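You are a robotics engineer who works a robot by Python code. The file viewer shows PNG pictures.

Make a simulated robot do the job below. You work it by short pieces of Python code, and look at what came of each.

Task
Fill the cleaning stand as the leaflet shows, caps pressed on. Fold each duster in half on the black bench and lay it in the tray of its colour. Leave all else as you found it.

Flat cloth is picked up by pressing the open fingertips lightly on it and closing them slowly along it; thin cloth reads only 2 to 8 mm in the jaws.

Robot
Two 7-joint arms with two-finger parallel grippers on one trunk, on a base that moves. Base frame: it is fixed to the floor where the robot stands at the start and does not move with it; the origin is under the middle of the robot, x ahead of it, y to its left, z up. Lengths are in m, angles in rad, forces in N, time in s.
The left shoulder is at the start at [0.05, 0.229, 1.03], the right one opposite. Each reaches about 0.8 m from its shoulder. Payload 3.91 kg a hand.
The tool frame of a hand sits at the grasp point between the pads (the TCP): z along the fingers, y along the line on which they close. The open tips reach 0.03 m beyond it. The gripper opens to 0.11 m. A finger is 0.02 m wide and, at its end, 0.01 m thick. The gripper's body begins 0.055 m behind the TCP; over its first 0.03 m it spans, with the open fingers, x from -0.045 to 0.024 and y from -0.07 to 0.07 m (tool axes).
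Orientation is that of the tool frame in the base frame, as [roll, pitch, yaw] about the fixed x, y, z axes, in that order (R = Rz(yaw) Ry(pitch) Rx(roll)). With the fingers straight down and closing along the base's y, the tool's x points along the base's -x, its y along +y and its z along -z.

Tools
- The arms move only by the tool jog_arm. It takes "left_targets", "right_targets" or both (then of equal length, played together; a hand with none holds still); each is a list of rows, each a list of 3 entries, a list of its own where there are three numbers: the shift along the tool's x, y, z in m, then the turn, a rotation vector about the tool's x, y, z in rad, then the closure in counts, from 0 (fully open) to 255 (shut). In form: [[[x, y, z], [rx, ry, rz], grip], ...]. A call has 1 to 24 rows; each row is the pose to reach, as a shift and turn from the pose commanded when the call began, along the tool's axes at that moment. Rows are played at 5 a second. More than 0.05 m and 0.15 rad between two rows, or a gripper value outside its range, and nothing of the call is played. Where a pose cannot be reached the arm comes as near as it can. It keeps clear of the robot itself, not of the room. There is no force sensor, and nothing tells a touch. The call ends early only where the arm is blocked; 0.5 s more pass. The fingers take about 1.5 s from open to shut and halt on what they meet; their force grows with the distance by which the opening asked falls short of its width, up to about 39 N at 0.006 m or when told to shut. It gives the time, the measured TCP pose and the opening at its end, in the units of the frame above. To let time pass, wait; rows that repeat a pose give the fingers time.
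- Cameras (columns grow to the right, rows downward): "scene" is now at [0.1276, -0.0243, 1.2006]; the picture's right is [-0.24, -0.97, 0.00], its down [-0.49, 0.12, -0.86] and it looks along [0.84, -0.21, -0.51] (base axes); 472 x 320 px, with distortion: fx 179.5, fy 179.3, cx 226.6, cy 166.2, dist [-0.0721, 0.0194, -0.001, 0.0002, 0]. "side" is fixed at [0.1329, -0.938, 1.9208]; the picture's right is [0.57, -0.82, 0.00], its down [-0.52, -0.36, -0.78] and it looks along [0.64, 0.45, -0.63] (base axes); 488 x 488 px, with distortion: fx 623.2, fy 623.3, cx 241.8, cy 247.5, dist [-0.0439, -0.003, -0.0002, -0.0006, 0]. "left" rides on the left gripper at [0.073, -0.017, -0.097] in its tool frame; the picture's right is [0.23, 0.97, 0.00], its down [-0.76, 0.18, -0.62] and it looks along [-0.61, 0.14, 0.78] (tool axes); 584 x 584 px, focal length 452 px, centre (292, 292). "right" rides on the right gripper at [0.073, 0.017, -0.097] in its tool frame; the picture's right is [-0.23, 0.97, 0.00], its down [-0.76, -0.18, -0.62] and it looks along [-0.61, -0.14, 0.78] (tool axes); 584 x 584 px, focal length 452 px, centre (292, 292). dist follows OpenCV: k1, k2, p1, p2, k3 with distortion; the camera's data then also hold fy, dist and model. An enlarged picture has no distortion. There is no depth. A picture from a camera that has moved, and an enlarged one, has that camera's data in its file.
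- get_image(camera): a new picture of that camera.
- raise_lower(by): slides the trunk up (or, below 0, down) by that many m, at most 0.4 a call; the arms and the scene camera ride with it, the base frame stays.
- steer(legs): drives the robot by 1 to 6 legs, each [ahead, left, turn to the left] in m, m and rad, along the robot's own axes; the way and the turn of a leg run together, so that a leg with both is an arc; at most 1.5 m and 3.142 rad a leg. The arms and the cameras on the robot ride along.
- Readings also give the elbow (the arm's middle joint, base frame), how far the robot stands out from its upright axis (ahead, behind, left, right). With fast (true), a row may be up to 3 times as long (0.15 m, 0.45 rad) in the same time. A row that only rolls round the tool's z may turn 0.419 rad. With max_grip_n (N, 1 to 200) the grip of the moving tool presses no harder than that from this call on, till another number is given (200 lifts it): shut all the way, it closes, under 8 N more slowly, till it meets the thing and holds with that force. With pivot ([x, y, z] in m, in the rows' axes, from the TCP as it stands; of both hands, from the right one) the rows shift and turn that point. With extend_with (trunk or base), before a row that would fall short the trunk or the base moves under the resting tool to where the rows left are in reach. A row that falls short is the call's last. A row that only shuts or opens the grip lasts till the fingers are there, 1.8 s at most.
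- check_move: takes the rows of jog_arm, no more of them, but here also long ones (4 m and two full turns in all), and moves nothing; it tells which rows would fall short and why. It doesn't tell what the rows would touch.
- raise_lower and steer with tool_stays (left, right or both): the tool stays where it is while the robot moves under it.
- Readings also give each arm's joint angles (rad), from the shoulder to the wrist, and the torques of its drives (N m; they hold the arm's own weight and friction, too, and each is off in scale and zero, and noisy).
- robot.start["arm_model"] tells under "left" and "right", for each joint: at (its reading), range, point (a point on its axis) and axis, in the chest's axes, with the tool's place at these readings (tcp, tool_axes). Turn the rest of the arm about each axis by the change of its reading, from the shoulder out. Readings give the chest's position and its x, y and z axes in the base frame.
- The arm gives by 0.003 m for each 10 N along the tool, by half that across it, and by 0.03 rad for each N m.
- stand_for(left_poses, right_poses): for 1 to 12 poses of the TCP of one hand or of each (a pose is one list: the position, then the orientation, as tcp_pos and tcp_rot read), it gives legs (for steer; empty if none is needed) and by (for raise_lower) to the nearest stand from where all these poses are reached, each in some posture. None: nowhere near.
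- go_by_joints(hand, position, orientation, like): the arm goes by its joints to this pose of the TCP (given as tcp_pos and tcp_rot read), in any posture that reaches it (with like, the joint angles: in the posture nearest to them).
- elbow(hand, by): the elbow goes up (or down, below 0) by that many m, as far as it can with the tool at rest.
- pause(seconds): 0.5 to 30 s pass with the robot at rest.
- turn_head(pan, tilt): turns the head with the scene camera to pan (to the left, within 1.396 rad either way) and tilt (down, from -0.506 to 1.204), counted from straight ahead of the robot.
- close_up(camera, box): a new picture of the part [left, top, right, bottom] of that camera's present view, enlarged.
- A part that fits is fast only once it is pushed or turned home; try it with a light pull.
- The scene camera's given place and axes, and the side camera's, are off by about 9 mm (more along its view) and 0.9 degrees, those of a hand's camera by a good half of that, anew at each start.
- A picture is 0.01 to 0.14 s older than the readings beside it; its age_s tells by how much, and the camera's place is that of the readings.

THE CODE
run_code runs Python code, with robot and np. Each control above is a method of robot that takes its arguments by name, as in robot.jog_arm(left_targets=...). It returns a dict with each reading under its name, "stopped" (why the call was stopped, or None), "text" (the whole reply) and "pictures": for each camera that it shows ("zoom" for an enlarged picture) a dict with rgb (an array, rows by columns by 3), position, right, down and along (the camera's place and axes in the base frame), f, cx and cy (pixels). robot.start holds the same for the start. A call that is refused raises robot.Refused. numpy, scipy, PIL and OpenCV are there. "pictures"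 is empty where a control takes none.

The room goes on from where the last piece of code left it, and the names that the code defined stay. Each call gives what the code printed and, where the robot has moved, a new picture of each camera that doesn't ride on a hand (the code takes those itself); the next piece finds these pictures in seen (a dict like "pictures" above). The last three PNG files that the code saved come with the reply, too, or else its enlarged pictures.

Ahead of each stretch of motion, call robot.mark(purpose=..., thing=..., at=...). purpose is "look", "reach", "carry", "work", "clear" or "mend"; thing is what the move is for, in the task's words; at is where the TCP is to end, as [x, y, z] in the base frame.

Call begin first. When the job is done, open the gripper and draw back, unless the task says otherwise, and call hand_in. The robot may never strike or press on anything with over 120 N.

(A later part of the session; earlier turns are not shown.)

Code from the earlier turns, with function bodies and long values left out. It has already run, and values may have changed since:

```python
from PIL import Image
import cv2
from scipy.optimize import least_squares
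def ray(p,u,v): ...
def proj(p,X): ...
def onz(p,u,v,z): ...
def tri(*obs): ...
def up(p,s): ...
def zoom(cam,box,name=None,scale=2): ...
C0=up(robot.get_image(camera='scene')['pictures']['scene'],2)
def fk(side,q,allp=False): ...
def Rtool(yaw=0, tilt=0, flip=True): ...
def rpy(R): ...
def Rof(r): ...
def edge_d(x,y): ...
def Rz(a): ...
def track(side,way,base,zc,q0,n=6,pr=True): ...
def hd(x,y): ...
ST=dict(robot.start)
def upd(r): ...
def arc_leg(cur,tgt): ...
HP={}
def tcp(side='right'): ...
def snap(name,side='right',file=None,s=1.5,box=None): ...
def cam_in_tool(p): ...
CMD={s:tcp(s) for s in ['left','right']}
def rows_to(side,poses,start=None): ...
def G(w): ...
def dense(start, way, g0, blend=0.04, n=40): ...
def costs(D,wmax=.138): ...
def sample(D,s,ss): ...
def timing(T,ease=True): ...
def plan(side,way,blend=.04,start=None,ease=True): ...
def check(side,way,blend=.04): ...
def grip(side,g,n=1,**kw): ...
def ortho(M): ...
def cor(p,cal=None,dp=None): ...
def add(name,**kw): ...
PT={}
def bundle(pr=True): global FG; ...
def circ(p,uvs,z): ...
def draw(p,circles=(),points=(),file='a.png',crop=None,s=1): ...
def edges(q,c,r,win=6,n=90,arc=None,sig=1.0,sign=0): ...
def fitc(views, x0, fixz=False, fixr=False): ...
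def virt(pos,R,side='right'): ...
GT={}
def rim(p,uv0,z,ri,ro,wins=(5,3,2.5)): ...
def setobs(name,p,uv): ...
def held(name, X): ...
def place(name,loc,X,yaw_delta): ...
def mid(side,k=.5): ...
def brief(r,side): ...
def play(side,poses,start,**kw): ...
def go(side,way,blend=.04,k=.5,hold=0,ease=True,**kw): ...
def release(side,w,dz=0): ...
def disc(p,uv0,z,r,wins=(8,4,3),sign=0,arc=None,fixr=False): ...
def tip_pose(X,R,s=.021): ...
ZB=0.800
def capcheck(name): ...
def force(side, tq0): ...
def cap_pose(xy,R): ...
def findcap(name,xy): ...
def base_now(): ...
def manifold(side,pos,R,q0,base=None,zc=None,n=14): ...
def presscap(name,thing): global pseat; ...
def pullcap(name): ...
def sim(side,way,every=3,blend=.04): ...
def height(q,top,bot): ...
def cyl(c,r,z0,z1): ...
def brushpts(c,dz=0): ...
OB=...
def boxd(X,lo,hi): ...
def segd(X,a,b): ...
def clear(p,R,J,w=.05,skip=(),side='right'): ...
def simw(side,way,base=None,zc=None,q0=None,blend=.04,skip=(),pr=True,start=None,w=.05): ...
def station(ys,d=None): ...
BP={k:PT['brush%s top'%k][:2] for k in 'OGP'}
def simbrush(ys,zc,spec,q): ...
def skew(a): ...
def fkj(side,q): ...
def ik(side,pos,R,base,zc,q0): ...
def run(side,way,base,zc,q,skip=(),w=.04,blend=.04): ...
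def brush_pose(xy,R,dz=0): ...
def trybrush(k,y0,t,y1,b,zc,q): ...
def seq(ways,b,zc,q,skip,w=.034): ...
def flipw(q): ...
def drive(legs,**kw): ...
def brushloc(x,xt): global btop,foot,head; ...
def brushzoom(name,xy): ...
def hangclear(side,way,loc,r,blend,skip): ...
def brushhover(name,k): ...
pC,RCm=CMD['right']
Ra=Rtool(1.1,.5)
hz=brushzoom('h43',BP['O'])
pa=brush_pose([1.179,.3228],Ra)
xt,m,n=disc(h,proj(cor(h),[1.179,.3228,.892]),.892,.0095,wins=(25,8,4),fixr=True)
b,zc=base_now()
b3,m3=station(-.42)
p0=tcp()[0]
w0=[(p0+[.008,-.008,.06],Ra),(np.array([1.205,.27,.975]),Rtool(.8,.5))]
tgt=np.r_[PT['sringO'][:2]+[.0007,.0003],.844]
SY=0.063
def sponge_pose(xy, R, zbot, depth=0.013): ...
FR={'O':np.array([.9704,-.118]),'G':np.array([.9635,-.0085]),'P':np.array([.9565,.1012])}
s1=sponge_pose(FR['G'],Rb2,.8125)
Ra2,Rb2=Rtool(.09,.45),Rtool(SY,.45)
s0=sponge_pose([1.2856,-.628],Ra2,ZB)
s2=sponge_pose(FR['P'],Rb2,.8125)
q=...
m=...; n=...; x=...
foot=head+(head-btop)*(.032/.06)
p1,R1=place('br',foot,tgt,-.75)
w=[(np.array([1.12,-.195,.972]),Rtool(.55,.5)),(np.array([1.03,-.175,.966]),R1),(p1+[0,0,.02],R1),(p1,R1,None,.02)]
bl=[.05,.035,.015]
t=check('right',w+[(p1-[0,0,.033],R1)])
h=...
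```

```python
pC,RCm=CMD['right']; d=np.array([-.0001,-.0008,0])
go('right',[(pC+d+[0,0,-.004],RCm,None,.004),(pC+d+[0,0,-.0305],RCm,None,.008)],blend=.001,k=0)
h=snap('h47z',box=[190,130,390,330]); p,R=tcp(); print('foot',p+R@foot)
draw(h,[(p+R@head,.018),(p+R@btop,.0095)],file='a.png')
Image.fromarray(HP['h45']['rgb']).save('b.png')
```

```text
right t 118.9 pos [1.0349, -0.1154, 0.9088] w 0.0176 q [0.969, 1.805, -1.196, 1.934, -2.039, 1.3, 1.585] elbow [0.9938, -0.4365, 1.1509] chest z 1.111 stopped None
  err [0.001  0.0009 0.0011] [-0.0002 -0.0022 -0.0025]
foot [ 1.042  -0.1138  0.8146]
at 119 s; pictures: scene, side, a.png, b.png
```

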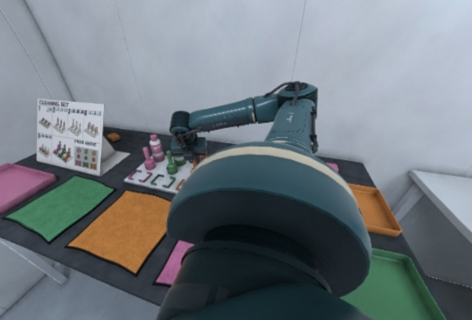

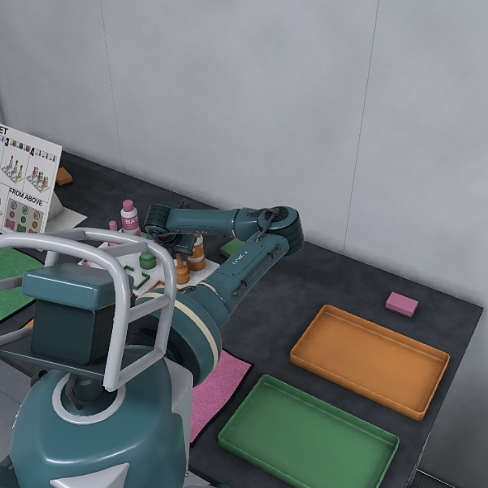

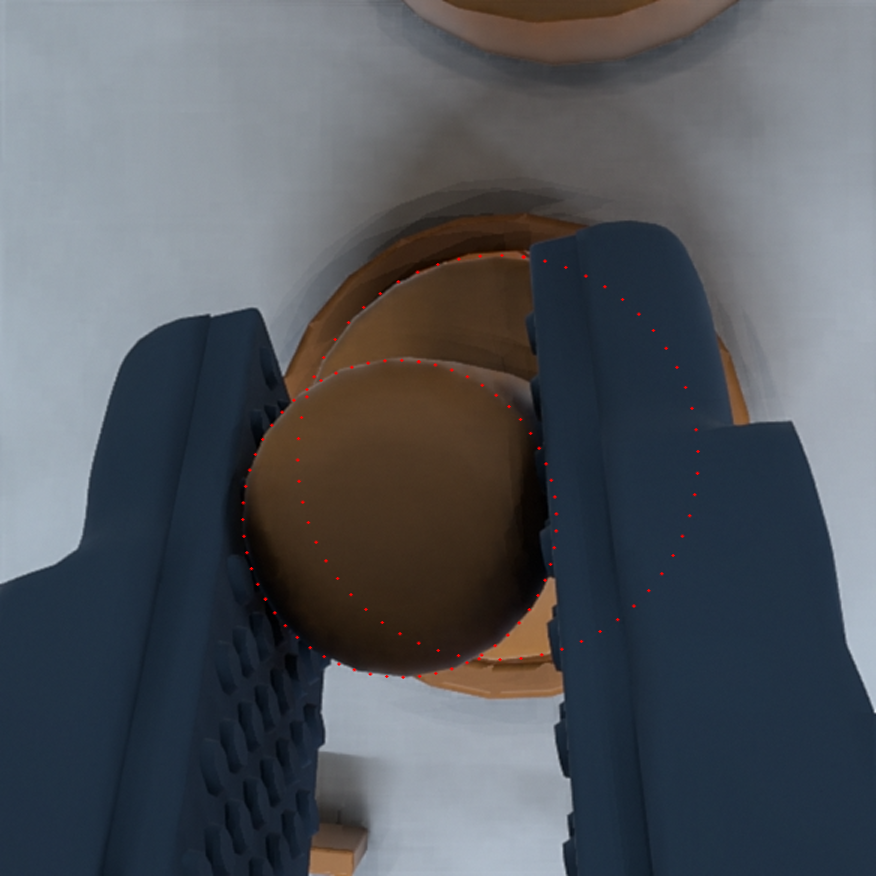

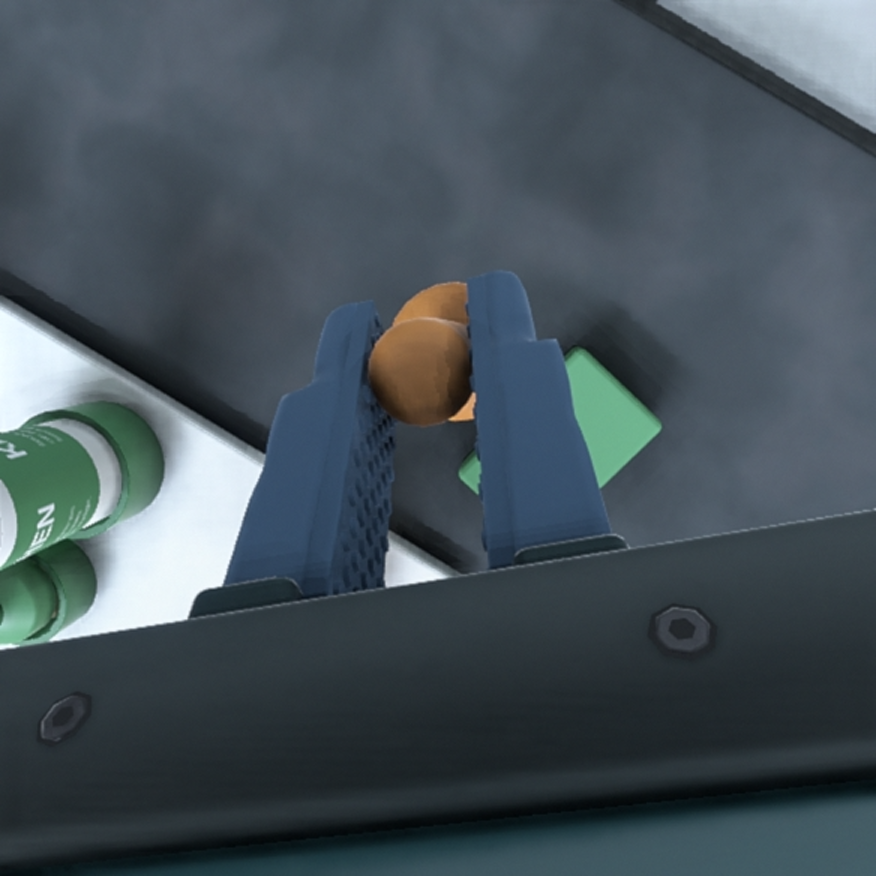

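```python
release('right',.034,-.0015)
Ra2=Rtool(1.43,.3); s0=sponge_pose([1.219,-.157],Ra2,ZB)
w=[(np.r_[pC[:2]-[.002,0.003],.992],RCm),(np.array([1.2,-.18,.99]),Rtool(1.15,.35),G(.085)),(s0+[0,-.008,.06],Ra2,G(.094))]
b,zc=base_now(); seq([w,[(s0,Ra2)]],b,zc,np.array(ST['right_joint angles']),[],w=.094)
robot.mark(purpose='reach',thing='green sponge',at=s0.tolist())
go('right',w)
h=snap('h48',file='a.png')
```

```text
right t 119.6 pos [1.0338, -0.1164, 0.906] w 0.0347 q [0.963, 1.803, -1.201, 1.934, -2.046, 1.292, 1.592] elbow [0.9921, -0.4305, 1.1474] chest z 1.1109 stopped None
  err [-0.0001 -0.0001 -0.0002] [ 0.0007 -0.0019 -0.002 ]
   [ 1.218 -0.171  0.904] [ 1.22  1.76 -1.46  0.95 -1.2   1.18 -0.66] elb [ 0.99 -0.43  1.13] m 0.56  {'bottles': (0.022, 'fing'), 'brushO': (0.039, 'fing'), 'brushG': (0.04, 'fing')}
   [ 1.218 -0.163  0.844] [ 1.19  1.68 -1.65  0.88 -1.02  1.01 -0.74] elb [ 0.99 -0.41  1.11] m 0.84  {'bottles': (0.035, 'fing')}
right t 122.8 pos [1.2196, -0.1698, 0.9043] w 0.0937 q [1.208, 1.758, -1.445, 0.944, -1.197, 1.183, -0.661] elbow [0.9954, -0.4303, 1.1241] chest z 1.1106 stopped None
  err [0.0014 0.001  0.0007] [-0.0029  0.001  -0.0018]
at 123 s; pictures: scene, side, a.png
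```

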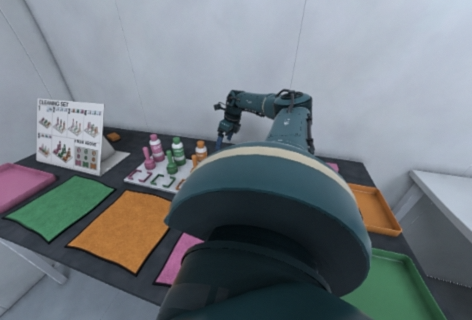

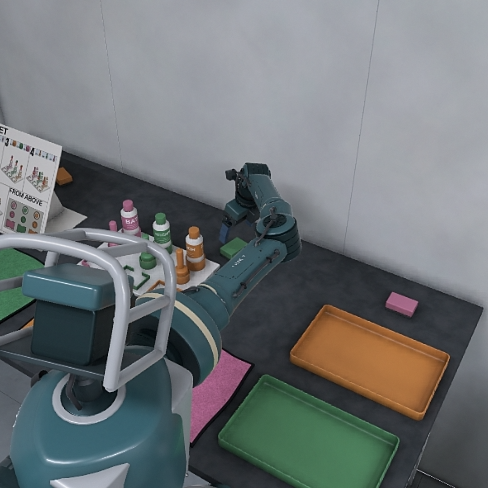

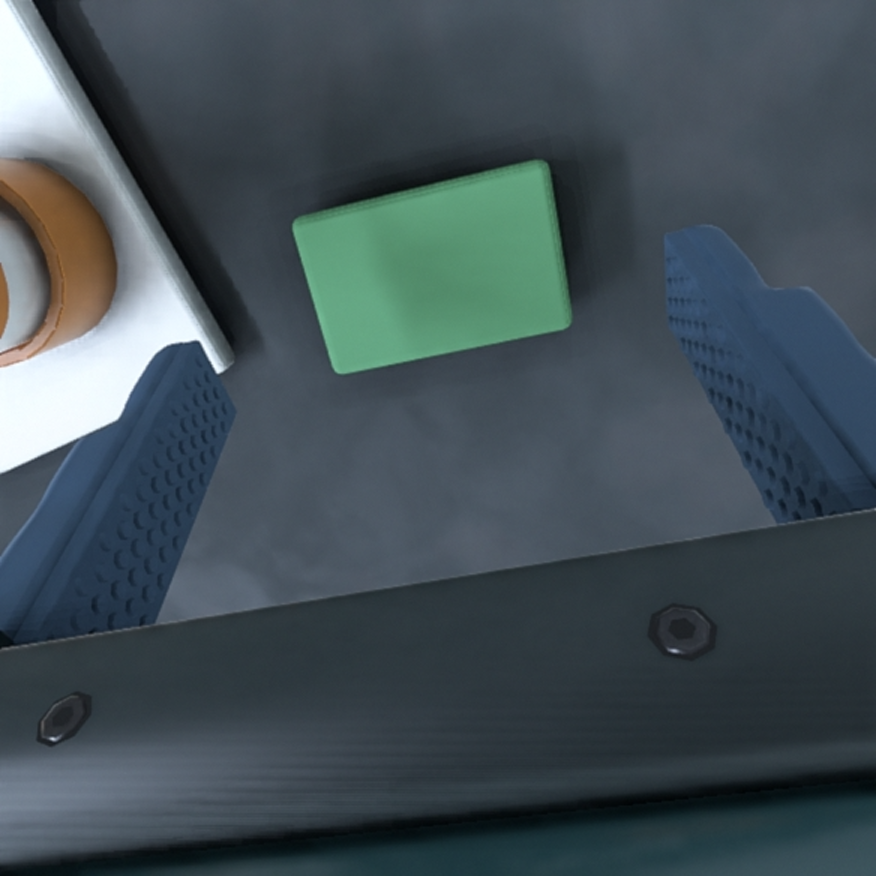

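```python
HUE={'G':(55,85),'P':(150,175),'O':(8,22)}
def cmask(p,k,smin=60,vmin=40):
    hsv=cv2.cvtColor(p['rgb'],cv2.COLOR_RGB2HSV); lo,hi=HUE[k]
    return ((hsv[...,0]>=lo)&(hsv[...,0]<=hi)&(hsv[...,1]>smin)&(hsv[...,2]>vmin)).astype(np.uint8)
def boxpts(x,z0,z1):
    cx,cy,a,L,W=x; return np.array([np.r_[np.array([cx,cy])+Rz(a)[:2,:2]@[i*L/2,j*W/2],z] for z in(z0,z1) for i,j in[(1,1),(1,-1),(-1,-1),(-1,1)]])
def fitbox(p,k,x0,zb,free=5,file='a.png',smin=50):
    q=cor(p); m=cmask(p,k,smin); m=cv2.morphologyEx(m,cv2.MORPH_OPEN,np.ones((3,3)))
    u,v=proj(q,[x0[0],x0[1],zb+.025]); n,lab=cv2.connectedComponents(m); m=(lab==lab[int(v),int(u)]).astype(np.uint8)
    C=max(cv2.findContours(m,cv2.RETR_EXTERNAL,cv2.CHAIN_APPROX_NONE)[0],key=len)[::4,0].astype(float); x0=np.array(x0,float)
    def f(y):
        x=x0.copy(); x[:free]=y; H=proj(q,boxpts(x,zb+.008,zb+.0235)); H=H[cv2.convexHull(H.astype(np.float32),returnPoints=False)[:,0]]
        E=np.roll(H,-1,0)-H; N=np.c_[E[:,1],-E[:,0]]/np.linalg.norm(E,axis=1)[:,None]; N*=np.sign(((H-H.mean(0))*N).sum(1))[:,None]
        return (C@N.T-(H*N).sum(1)).max(1)+.5
    s=least_squares(f,x0[:free],loss='soft_l1',f_scale=2,x_scale=[.001,.001,.02,.001,.001][:free])
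    s=least_squares(f,s.x,loss='cauchy',f_scale=1,x_scale=[.001,.001,.02,.001,.001][:free]); x=x0.copy(); x[:free]=s.x
    draw(p,[],boxpts(x,zb+.008,zb+.0235),file=file); print('box',x,np.median(np.abs(s.fun)).round(2)); return x
sx=fitbox(h,'G',[1.219,-.157,-.14,.07,.045],ZB,file='b.png')
Ra2=Rtool(sx[2]+np.pi/2,.3); s0=sponge_pose(sx[:2],Ra2,ZB)
go('right',[(s0+[0,-.001,.025],Ra2,G(.09)),(s0,Ra2,G(.086),.018)],k=.6)
r=grip('right',255,max_grip_n=14)
GT['sp']=tcp()
h=snap('h49'); sx=fitbox(h,'G',sx,ZB,free=3)
```

```text
box [ 1.2189 -0.1564 -0.1454  0.0717  0.0463] 0.29
right t 124.2 pos [1.2178, -0.1632, 0.8422] w 0.0858 q [1.147, 1.681, -1.62, 0.887, -1.018, 1.012, -0.726] elbow [0.9949, -0.4039, 1.1136] chest z 1.1106 stopped None
  err [-0.0002 -0.001  -0.0014] [-0.0039  0.0011  0.0008]
right t 125.9 pos [1.2178, -0.1633, 0.8422] w 0.0691 q [1.147, 1.681, -1.62, 0.887, -1.018, 1.012, -0.726] elbow [0.9949, -0.4039, 1.1136] chest z 1.1106 stopped None
box [ 1.2177 -0.1577 -0.146   0.0717  0.0463] 1.68
at 126 s; pictures: scene, side, b.png, a.png
```

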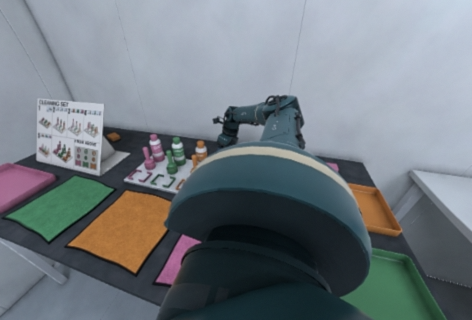

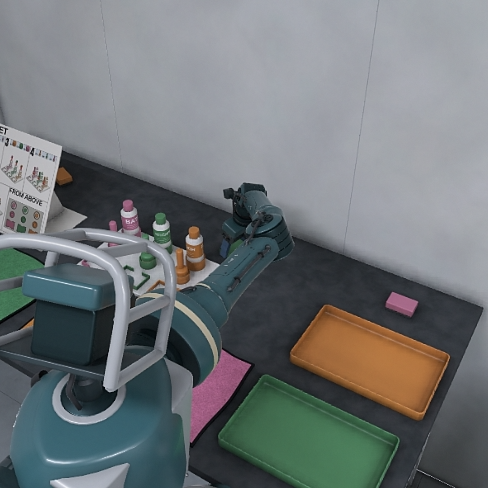

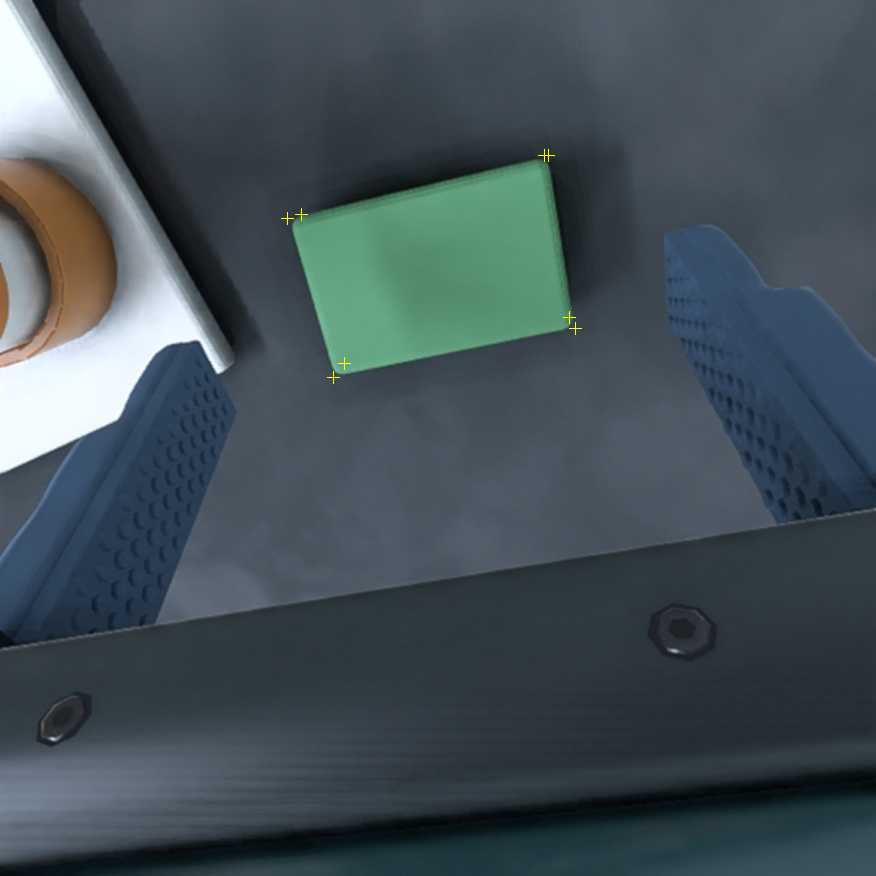

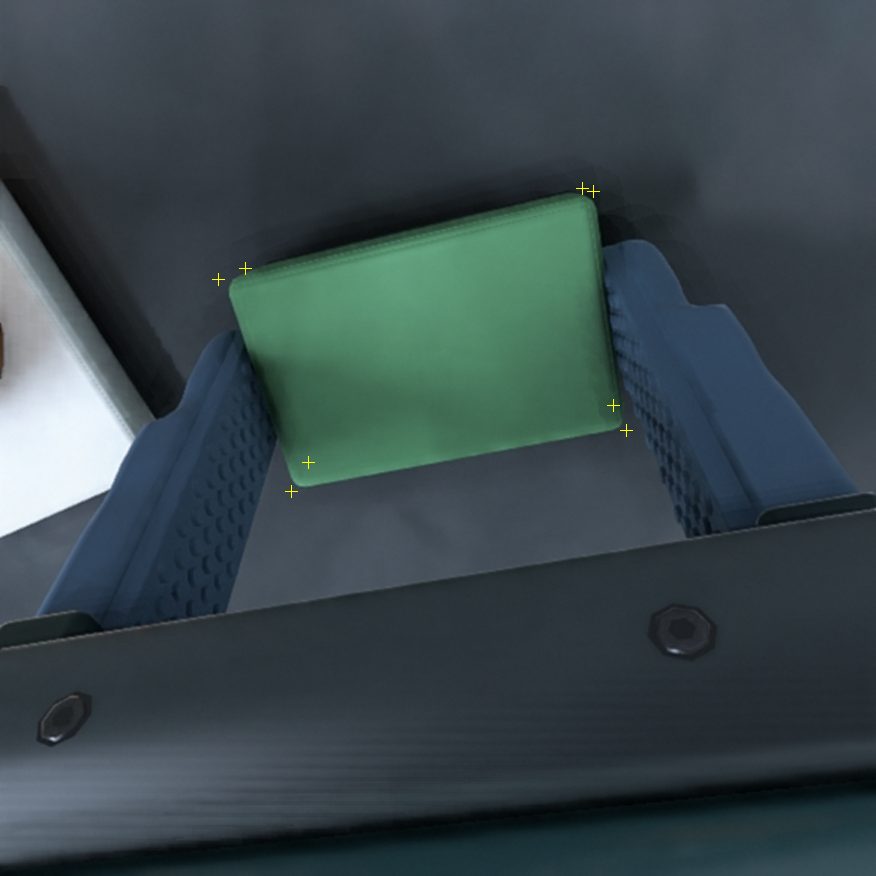

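```python
for nm,hn,uv in [('G BR','h41zw',(651,365)),('G FR','h41zw',(790,470)),('G BL','h46zw',(55,432)),('G FL','h46zw',(60,572)),('G BL','h37',(707,372)),('G FL','h37',(754,518)),('P BR','h37',(618,404)),('P BL','h37',(404,481)),('O BL','h41zw',(709,291)),('O FL','h41zw',(858,394))]:
    X=onz(cor(HP[hn]),*uv,.8238); print(nm,hn,X,(Rz(-SY)@(X-np.r_[FR[nm[0]],0]))[:2])
def frame(k,d=(0,0),z=.8238): return [np.r_[FR[k]+d+Rz(SY)[:2,:2]@[i*.0275,j*.04],z] for i in(1,-1) for j in(1,-1)]
sloc=held('sp',[sx[0],sx[1],ZB])
dyaw=(SY-np.pi/2)-sx[2]; print(dyaw)
tgt=np.r_[FR['G'],.831]
p1,R1=place('sp',sloc,tgt,dyaw); p0=tcp()[0]
w=[(p0+[0,-.01,.055],Ra2),(np.array([1.13,-.235,.9]),Rtool(.9,.3)),(np.array([.955,-.2,.9]),Rtool(.25,.3)),(p1+[-.005,-.005,.022],R1),(p1,R1,None,.02)]
b,zc=base_now(); seq([w,[(p1-[0,0,.018],R1)]],b,zc,np.array(ST['right_joint angles']),[],w=.07)
t=check('right',w)
```

```text
G BR h41zw [ 0.9935 -0.0474  0.8238] [ 0.0275 -0.0407]
G FR h41zw [ 0.9384 -0.0512  0.8238] [-0.0278 -0.0411]
G BL h46zw [0.9874 0.0333 0.8238] [0.0265 0.0402]
G FL h46zw [0.933  0.03   0.8238] [-0.0281  0.0403]
G BL h37 [0.9885 0.0336 0.8238] [0.0276 0.0404]
G FL h37 [0.934  0.03   0.8238] [-0.027   0.0403]
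P BR h37 [0.9864 0.0641 0.8238] [ 0.0276 -0.0389]
P BL h37 [0.9812 0.1436 0.8238] [0.0273 0.0408]
O BL h41zw [ 0.996  -0.0765  0.8238] [0.0282 0.0398]
O FL h41zw [ 0.94   -0.0823  0.8238] [-0.0281  0.0376]
-1.3617752915102443
   [ 0.958 -0.01   0.873] [ 0.92  1.28 -0.94  1.56 -2.03  1.64  1.79] elb [ 0.97 -0.31  1.06] m 0.32  {'bottles': (0.039, 'fing'), 'brushO': (0.037, 'fing'), 'brushG': (0.048, 'fing')}
   [ 0.958 -0.01   0.855] [ 0.89  1.27 -0.95  1.55 -2.04  1.59  1.8 ] elb [ 0.97 -0.31  1.05] m 0.41  {'brushG': (0.047, 'cam')}
16 every row is in reach
at 126 s; pictures: scene, side
```

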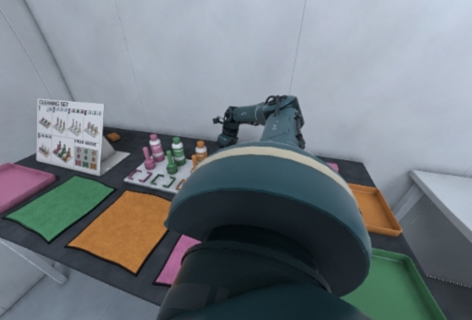

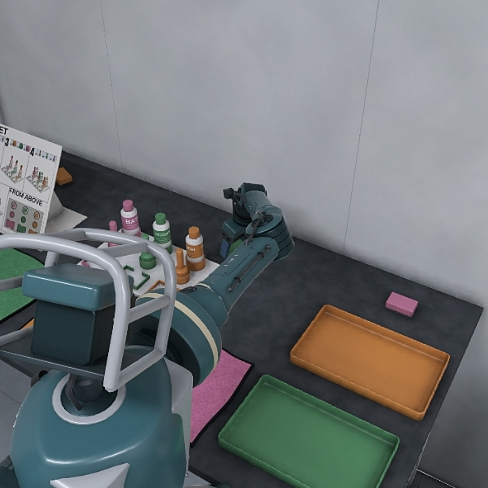

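```python
FR['P']=FR['P']+[0,.0008]; FR['O']=FR['O']+[0,-.0005]
robot.mark(purpose='carry',thing='green sponge',at=(p1-[0,0,.017]).tolist())
go('right',w,blend=[.04,.07,.06,.015])
def spongehover(name,k):
    h=snap(name); p,R=tcp(); X=p+R@sloc; a=sx[2]+np.arctan2(*(R@GT['sp'][1].T)[[1,0],0])
    x=fitbox(h,k,[X[0],X[1],a,sx[3],sx[4]],X[2],free=3,file='b.png'); print('expected',X,a,'target',FR[k],SY-np.pi/2)
    draw(h,[(PT['sring'+j],.0228) for j in 'OGP'],frame('O')+frame('G')+frame('P'),file='a.png'); return h,x
h,x=spongehover('h50','G')
CB=zoom('scene',[120,130,210,200],'c.png')
```

```text
right t 129.3 pos [0.9555, -0.0086, 0.8733] w 0.0691 q [0.963, 1.288, -0.993, 1.562, -2.023, 1.627, 1.796] elbow [0.9688, -0.3072, 1.0628] chest z 1.1102 stopped None
  err [-0.0025  0.0011  0.0001] [-0.0018 -0.0041  0.0011]
box [ 0.9613 -0.0088 -1.4972  0.0717  0.0463] 2.2
expected [ 0.9611 -0.0074  0.8311] -1.5066675025914358 target [ 0.9635 -0.0085] -1.5077963267948966
at 129 s; pictures: scene, side, b.png, a.png, c.png
```

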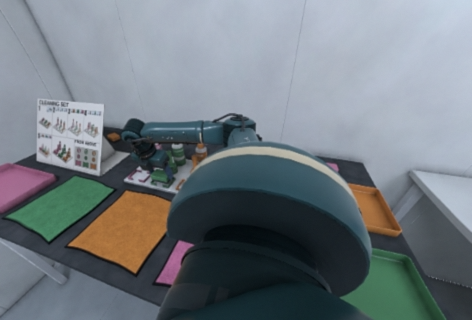

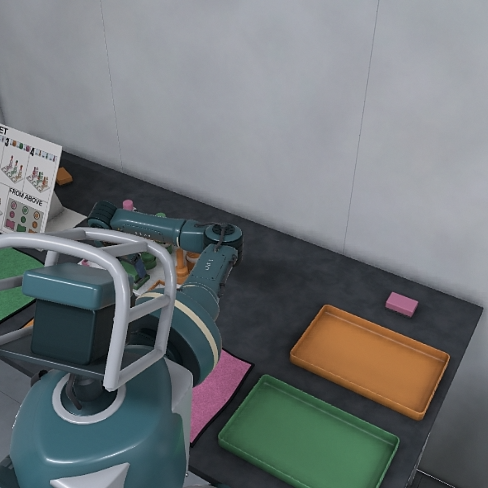

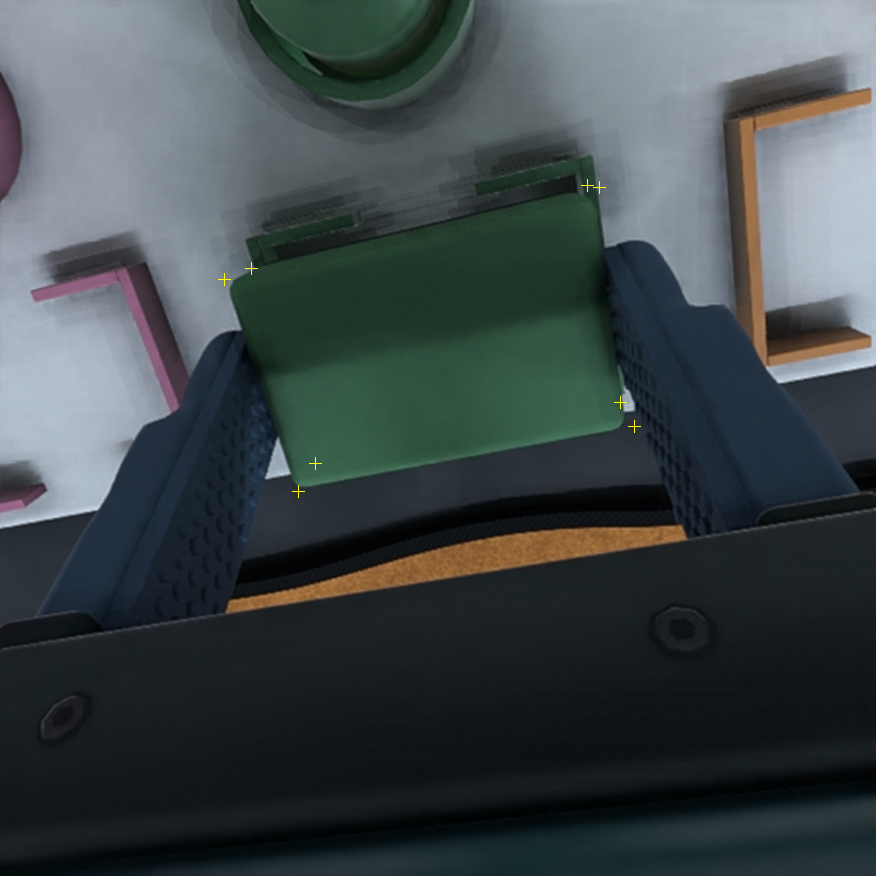

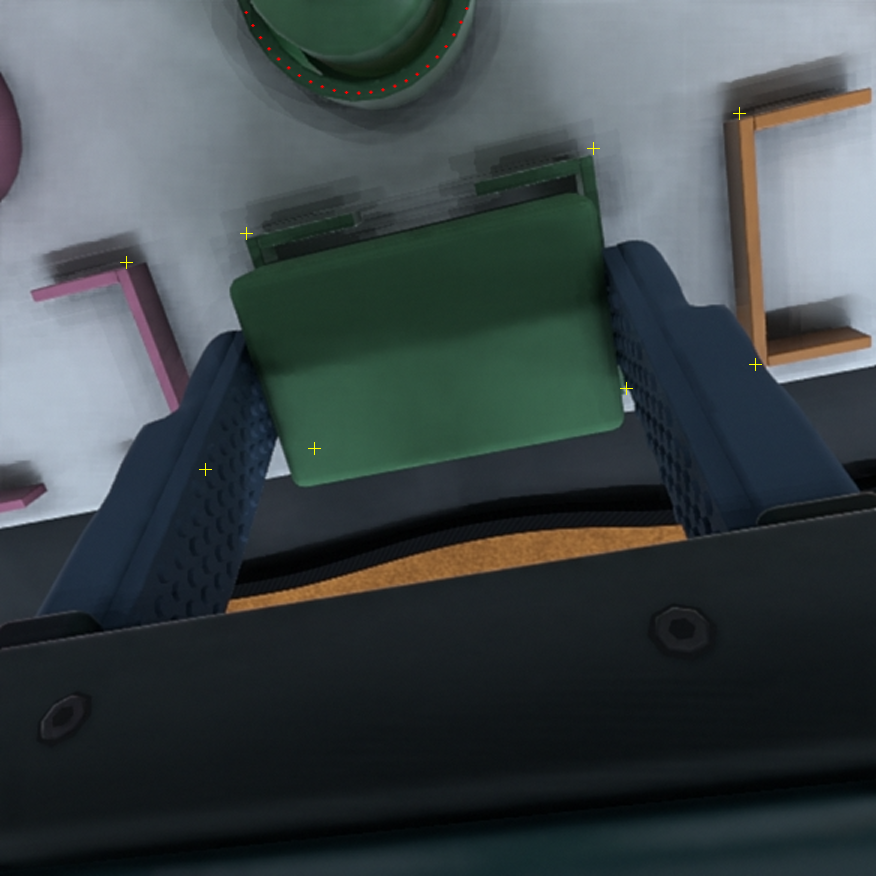

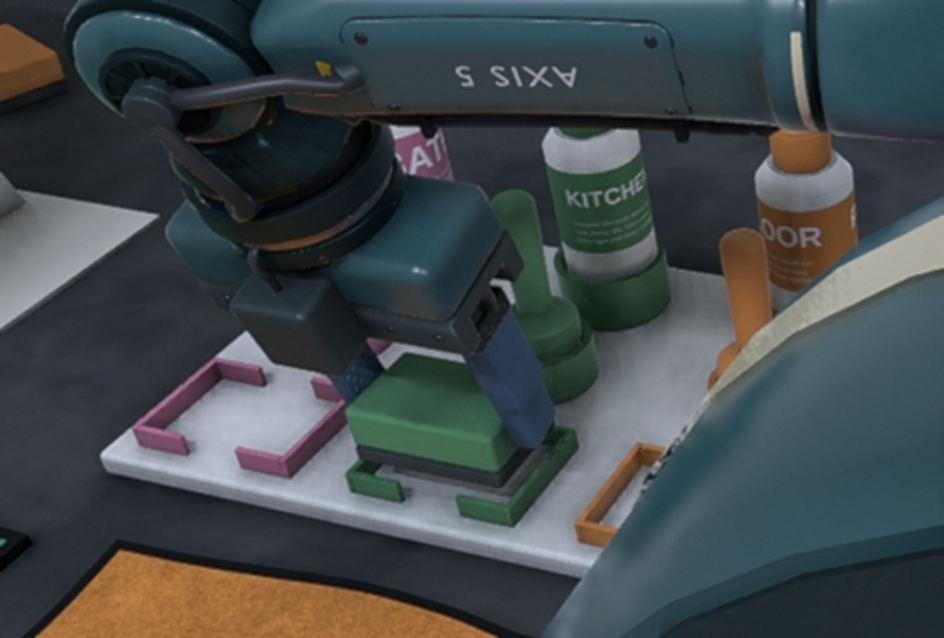

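```python
pC,RCm=CMD['right']; d=np.array([.001,-.001,0])
go('right',[(pC+d+[0,0,-.005],RCm,None,.004),(pC+d+[0,0,-.0175],RCm,None,.006)],blend=.001,k=0)
h=snap('h51',file='a.png'); p,R=tcp(); print('foot',p+R@sloc)
CB=zoom('scene',[120,130,210,200],'c.png')
```

```text
right t 130.5 pos [0.9576, -0.0117, 0.8572] w 0.0691 q [0.932, 1.288, -1.005, 1.557, -2.032, 1.583, 1.805] elbow [0.9716, -0.3043, 1.0592] chest z 1.1103 stopped None
  err [-0.0014 -0.001   0.0015] [ 0.0013 -0.0049  0.0051]
foot [ 0.9633 -0.0104  0.815 ]
at 131 s; pictures: scene, side, a.png, c.png
```

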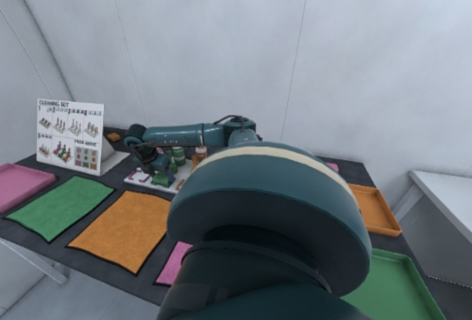

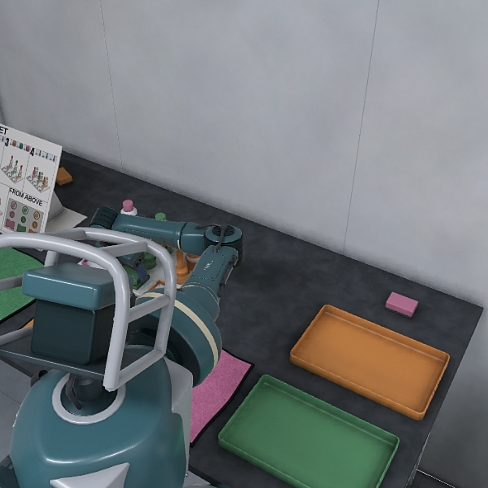

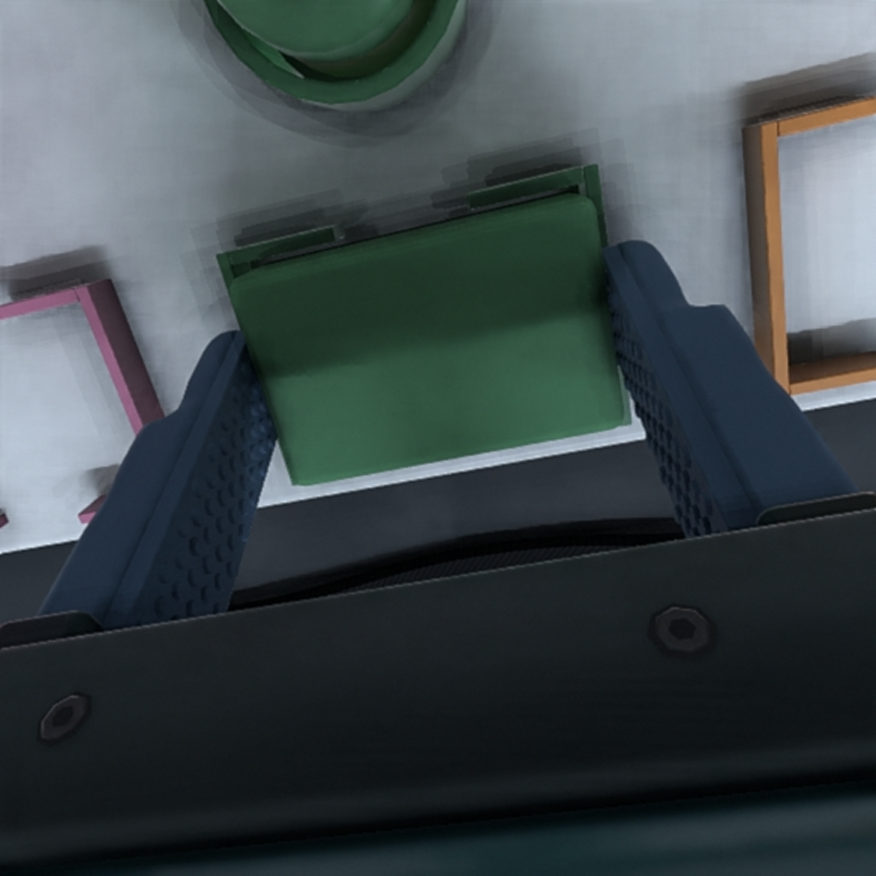

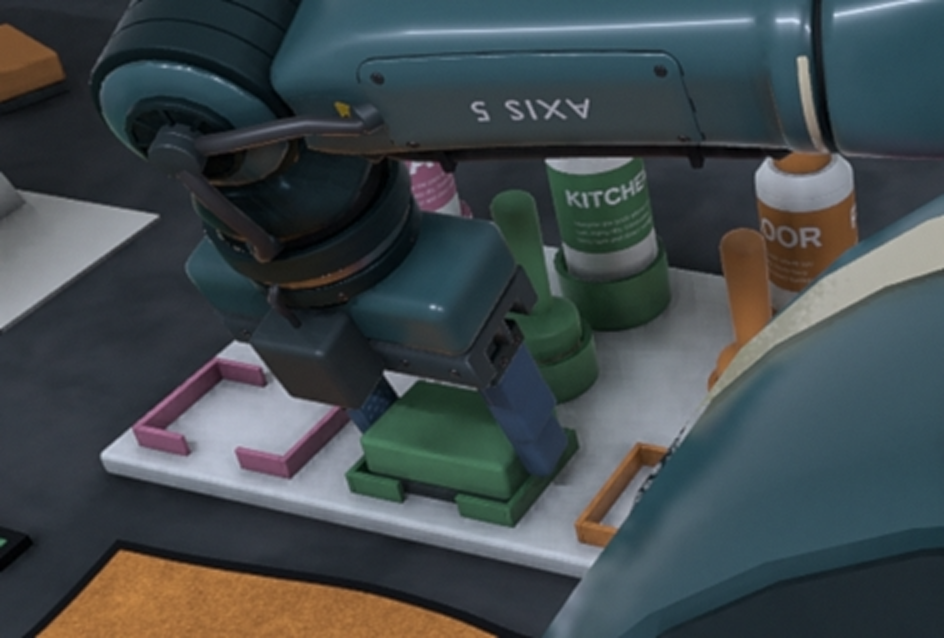

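```python
pC,RCm=CMD['right']
Ra2=Rtool(.09,.45); s0=sponge_pose([1.2856,-.628],Ra2,ZB)
w=[(pC+[-.005,-.005,.06],RCm),(np.array([.985,-.2,.93]),Rtool(SY,.3)),(np.array([1.23,-.36,.93]),Rtool(SY,.35)),(s0+[-.008,0,.05],Ra2,G(.094))]
b,zc=base_now(); seq([w,[(s0,Ra2)]],b,zc,np.array(ST['right_joint angles']),[],w=.094)
t=check('right',w+[(s0,Ra2)])
if 'every' in t:
    release('right',.086,-.0008)
    robot.mark(purpose='reach',thing='pink sponge',at=s0.tolist())
    go('right',w,blend=[.025,.05,.1])
    h=snap('h52'); sx=fitbox(h,'P',[1.2856,-.628,1.66,.0717,.0463],ZB,file='b.png')
    CB=zoom('scene',[120,130,210,200],'c.png')
```

```text
[ 1.268 -0.629  0.893] [ 1.48  2.54 -1.83  1.04 -1.35  0.9   0.01] elb [ 0.89 -0.65  1.13] m 0.02  {'brushO': (0.031, 'fing'), 'brushG': (0.048, 'fing')}
   [ 1.276 -0.629  0.843] [ 1.61  2.49 -1.92  0.93 -1.38  0.84 -0.03] elb [ 0.9  -0.63  1.09] m 0.05  {}
20 every row is in reach
right t 131.3 pos [0.9579, -0.0099, 0.854] w 0.0852 q [0.929, 1.286, -1.007, 1.555, -2.033, 1.578, 1.806] elbow [0.9687, -0.3046, 1.057] chest z 1.1101 stopped None
  err [-0.0011  0.0008 -0.0009] [ 0.0002 -0.003   0.0048]
right t 135.8 pos [1.2656, -0.6297, 0.8941] w 0.094 q [1.492, 2.553, -1.819, 1.047, -1.372, 0.904, 0.014] elbow [0.8881, -0.6512, 1.1254] chest z 1.1102 stopped None
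  err [-0.002  -0.0008  0.0007] [-0.0005 -0.      0.0007]
box [ 1.2848 -0.6273  1.6434  0.0715  0.0461] 0.33
at 136 s; pictures: scene, side, b.png, c.png
```

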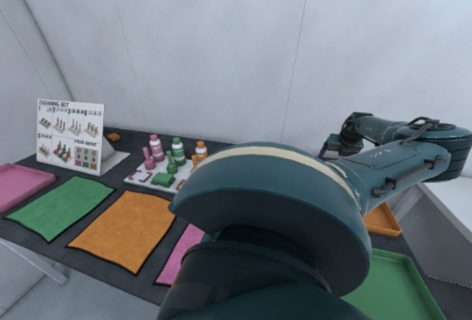

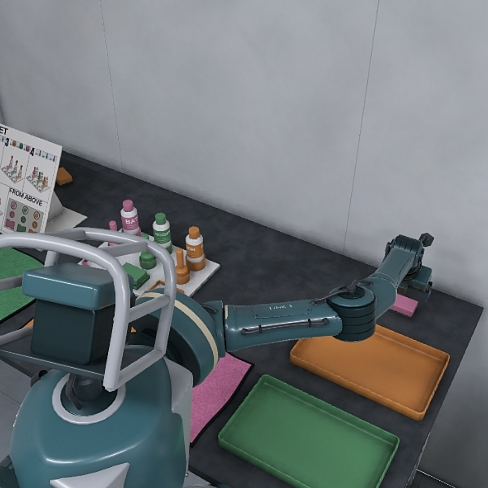

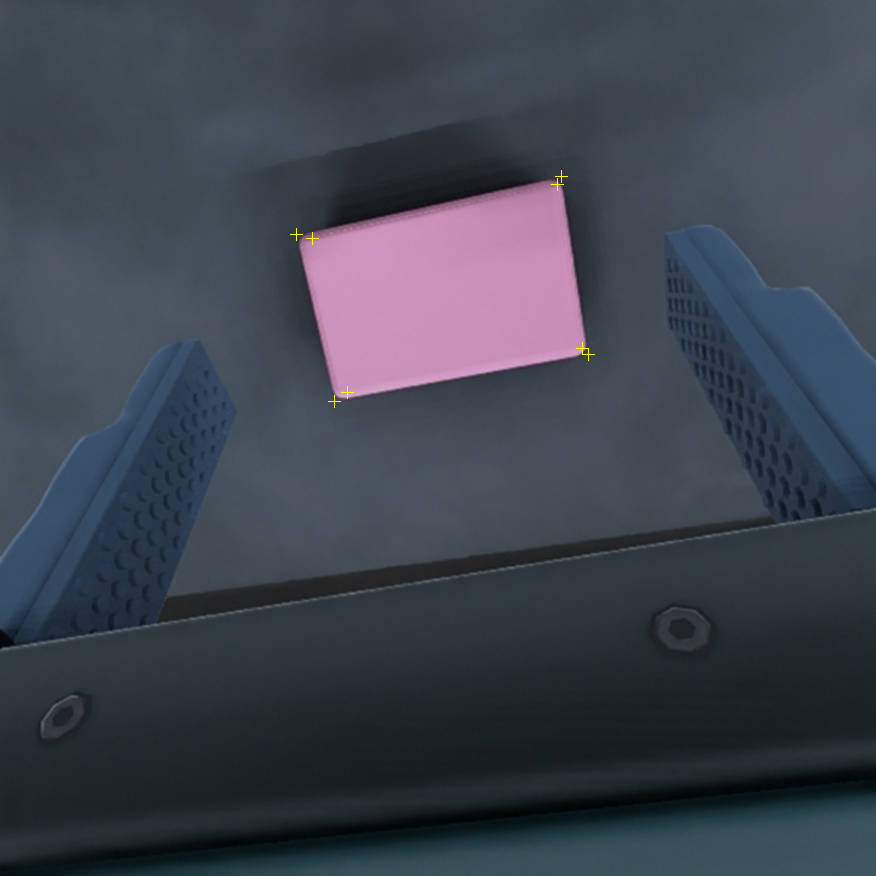

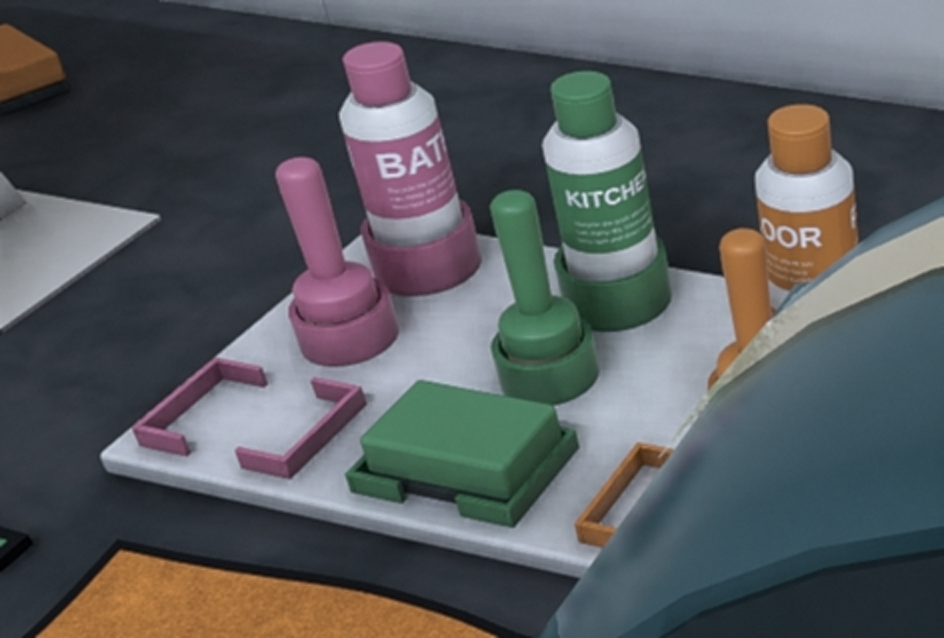

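```python
Ra2=Rtool(sx[2]-np.pi/2,.45); s0=sponge_pose(sx[:2],Ra2,ZB)
go('right',[(s0+[-.001,0,.025],Ra2,G(.09)),(s0,Ra2,G(.086),.018)],k=.6)
r=grip('right',255)
GT['sp']=tcp()
h=snap('h53'); sx=fitbox(h,'P',sx,ZB,free=3,file='d.png')
assert .066<ST['right_width']<.073
sloc=held('sp',[sx[0],sx[1],ZB]); print(sloc)
dyaw=(SY+np.pi/2)-sx[2]
tgt=np.r_[FR['P']-[.0007,0],.831]
p1,R1=place('sp',sloc,tgt,dyaw); p0=tcp()[0]
w=[(p0+[0,.01,.05],Ra2),(np.array([1.23,-.36,.92]),Ra2),(np.array([.945,-.2,.92]),R1),(p1+[-.005,-.005,.03],R1),(p1,R1,None,.02)]
b,zc=base_now(); seq([w,[(p1-[0,0,.018],R1)]],b,zc,np.array(ST['right_joint angles']),[],w=.07)
t=check('right',w+[(p1-[0,0,.018],R1)])
if 'every' in t:
    robot.mark(purpose='carry',thing='pink sponge',at=(p1-[0,0,.017]).tolist())
    go('right',w,blend=[.03,.1,.07,.015])
    h,x=spongehover('h54','P')
    CB=zoom('scene',[120,130,210,200],'c.png')
```

```text
right t 136.9 pos [1.2743, -0.6283, 0.8427] w 0.0884 q [1.607, 2.492, -1.929, 0.948, -1.398, 0.833, 0.009] elbow [0.9019, -0.6337, 1.0958] chest z 1.1102 stopped None
  err [-0.0005 -0.0003 -0.0007] [-0.0005 -0.     -0.0059]
right t 139.0 pos [1.2742, -0.6278, 0.8425] w 0.0692 q [1.606, 2.494, -1.93, 0.949, -1.396, 0.831, 0.01] elbow [0.9019, -0.6337, 1.0958] chest z 1.1102 stopped None
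box [ 1.2847 -0.6267  1.6438  0.0715  0.0461] 0.39
[-0.009  -0.0004  0.0429]
   [0.945 0.101 0.874] [ 1.17  0.88 -1.06  1.06 -2.33  1.66  1.66] elb [ 0.9  -0.2   1.04] m 0.06  {'brushP': (0.049, 'fing')}
   [0.945 0.101 0.855] [ 1.15  0.87 -1.07  1.04 -2.34  1.63  1.67] elb [ 0.89 -0.2   1.03] m 0.38  {'brushP': (0.049, 'fing')}
23 every row is in reach
right t 143.9 pos [0.9459, 0.0999, 0.873] w 0.0692 q [1.206, 0.894, -1.127, 1.068, -2.292, 1.651, 1.679] elbow [0.9043, -0.2039, 1.0446] chest z 1.1093 stopped None
  err [ 0.0006 -0.0011 -0.0005] [-0.0008 -0.002   0.0035]
box [0.9569 0.101  1.636  0.0715 0.0461] 4.26
expected [0.9565 0.1009 0.8305] 1.6373312451179656 target [0.9565 0.102 ] -1.5077963267948966
at 144 s; pictures: scene, side, b.png, a.png, c.png
```

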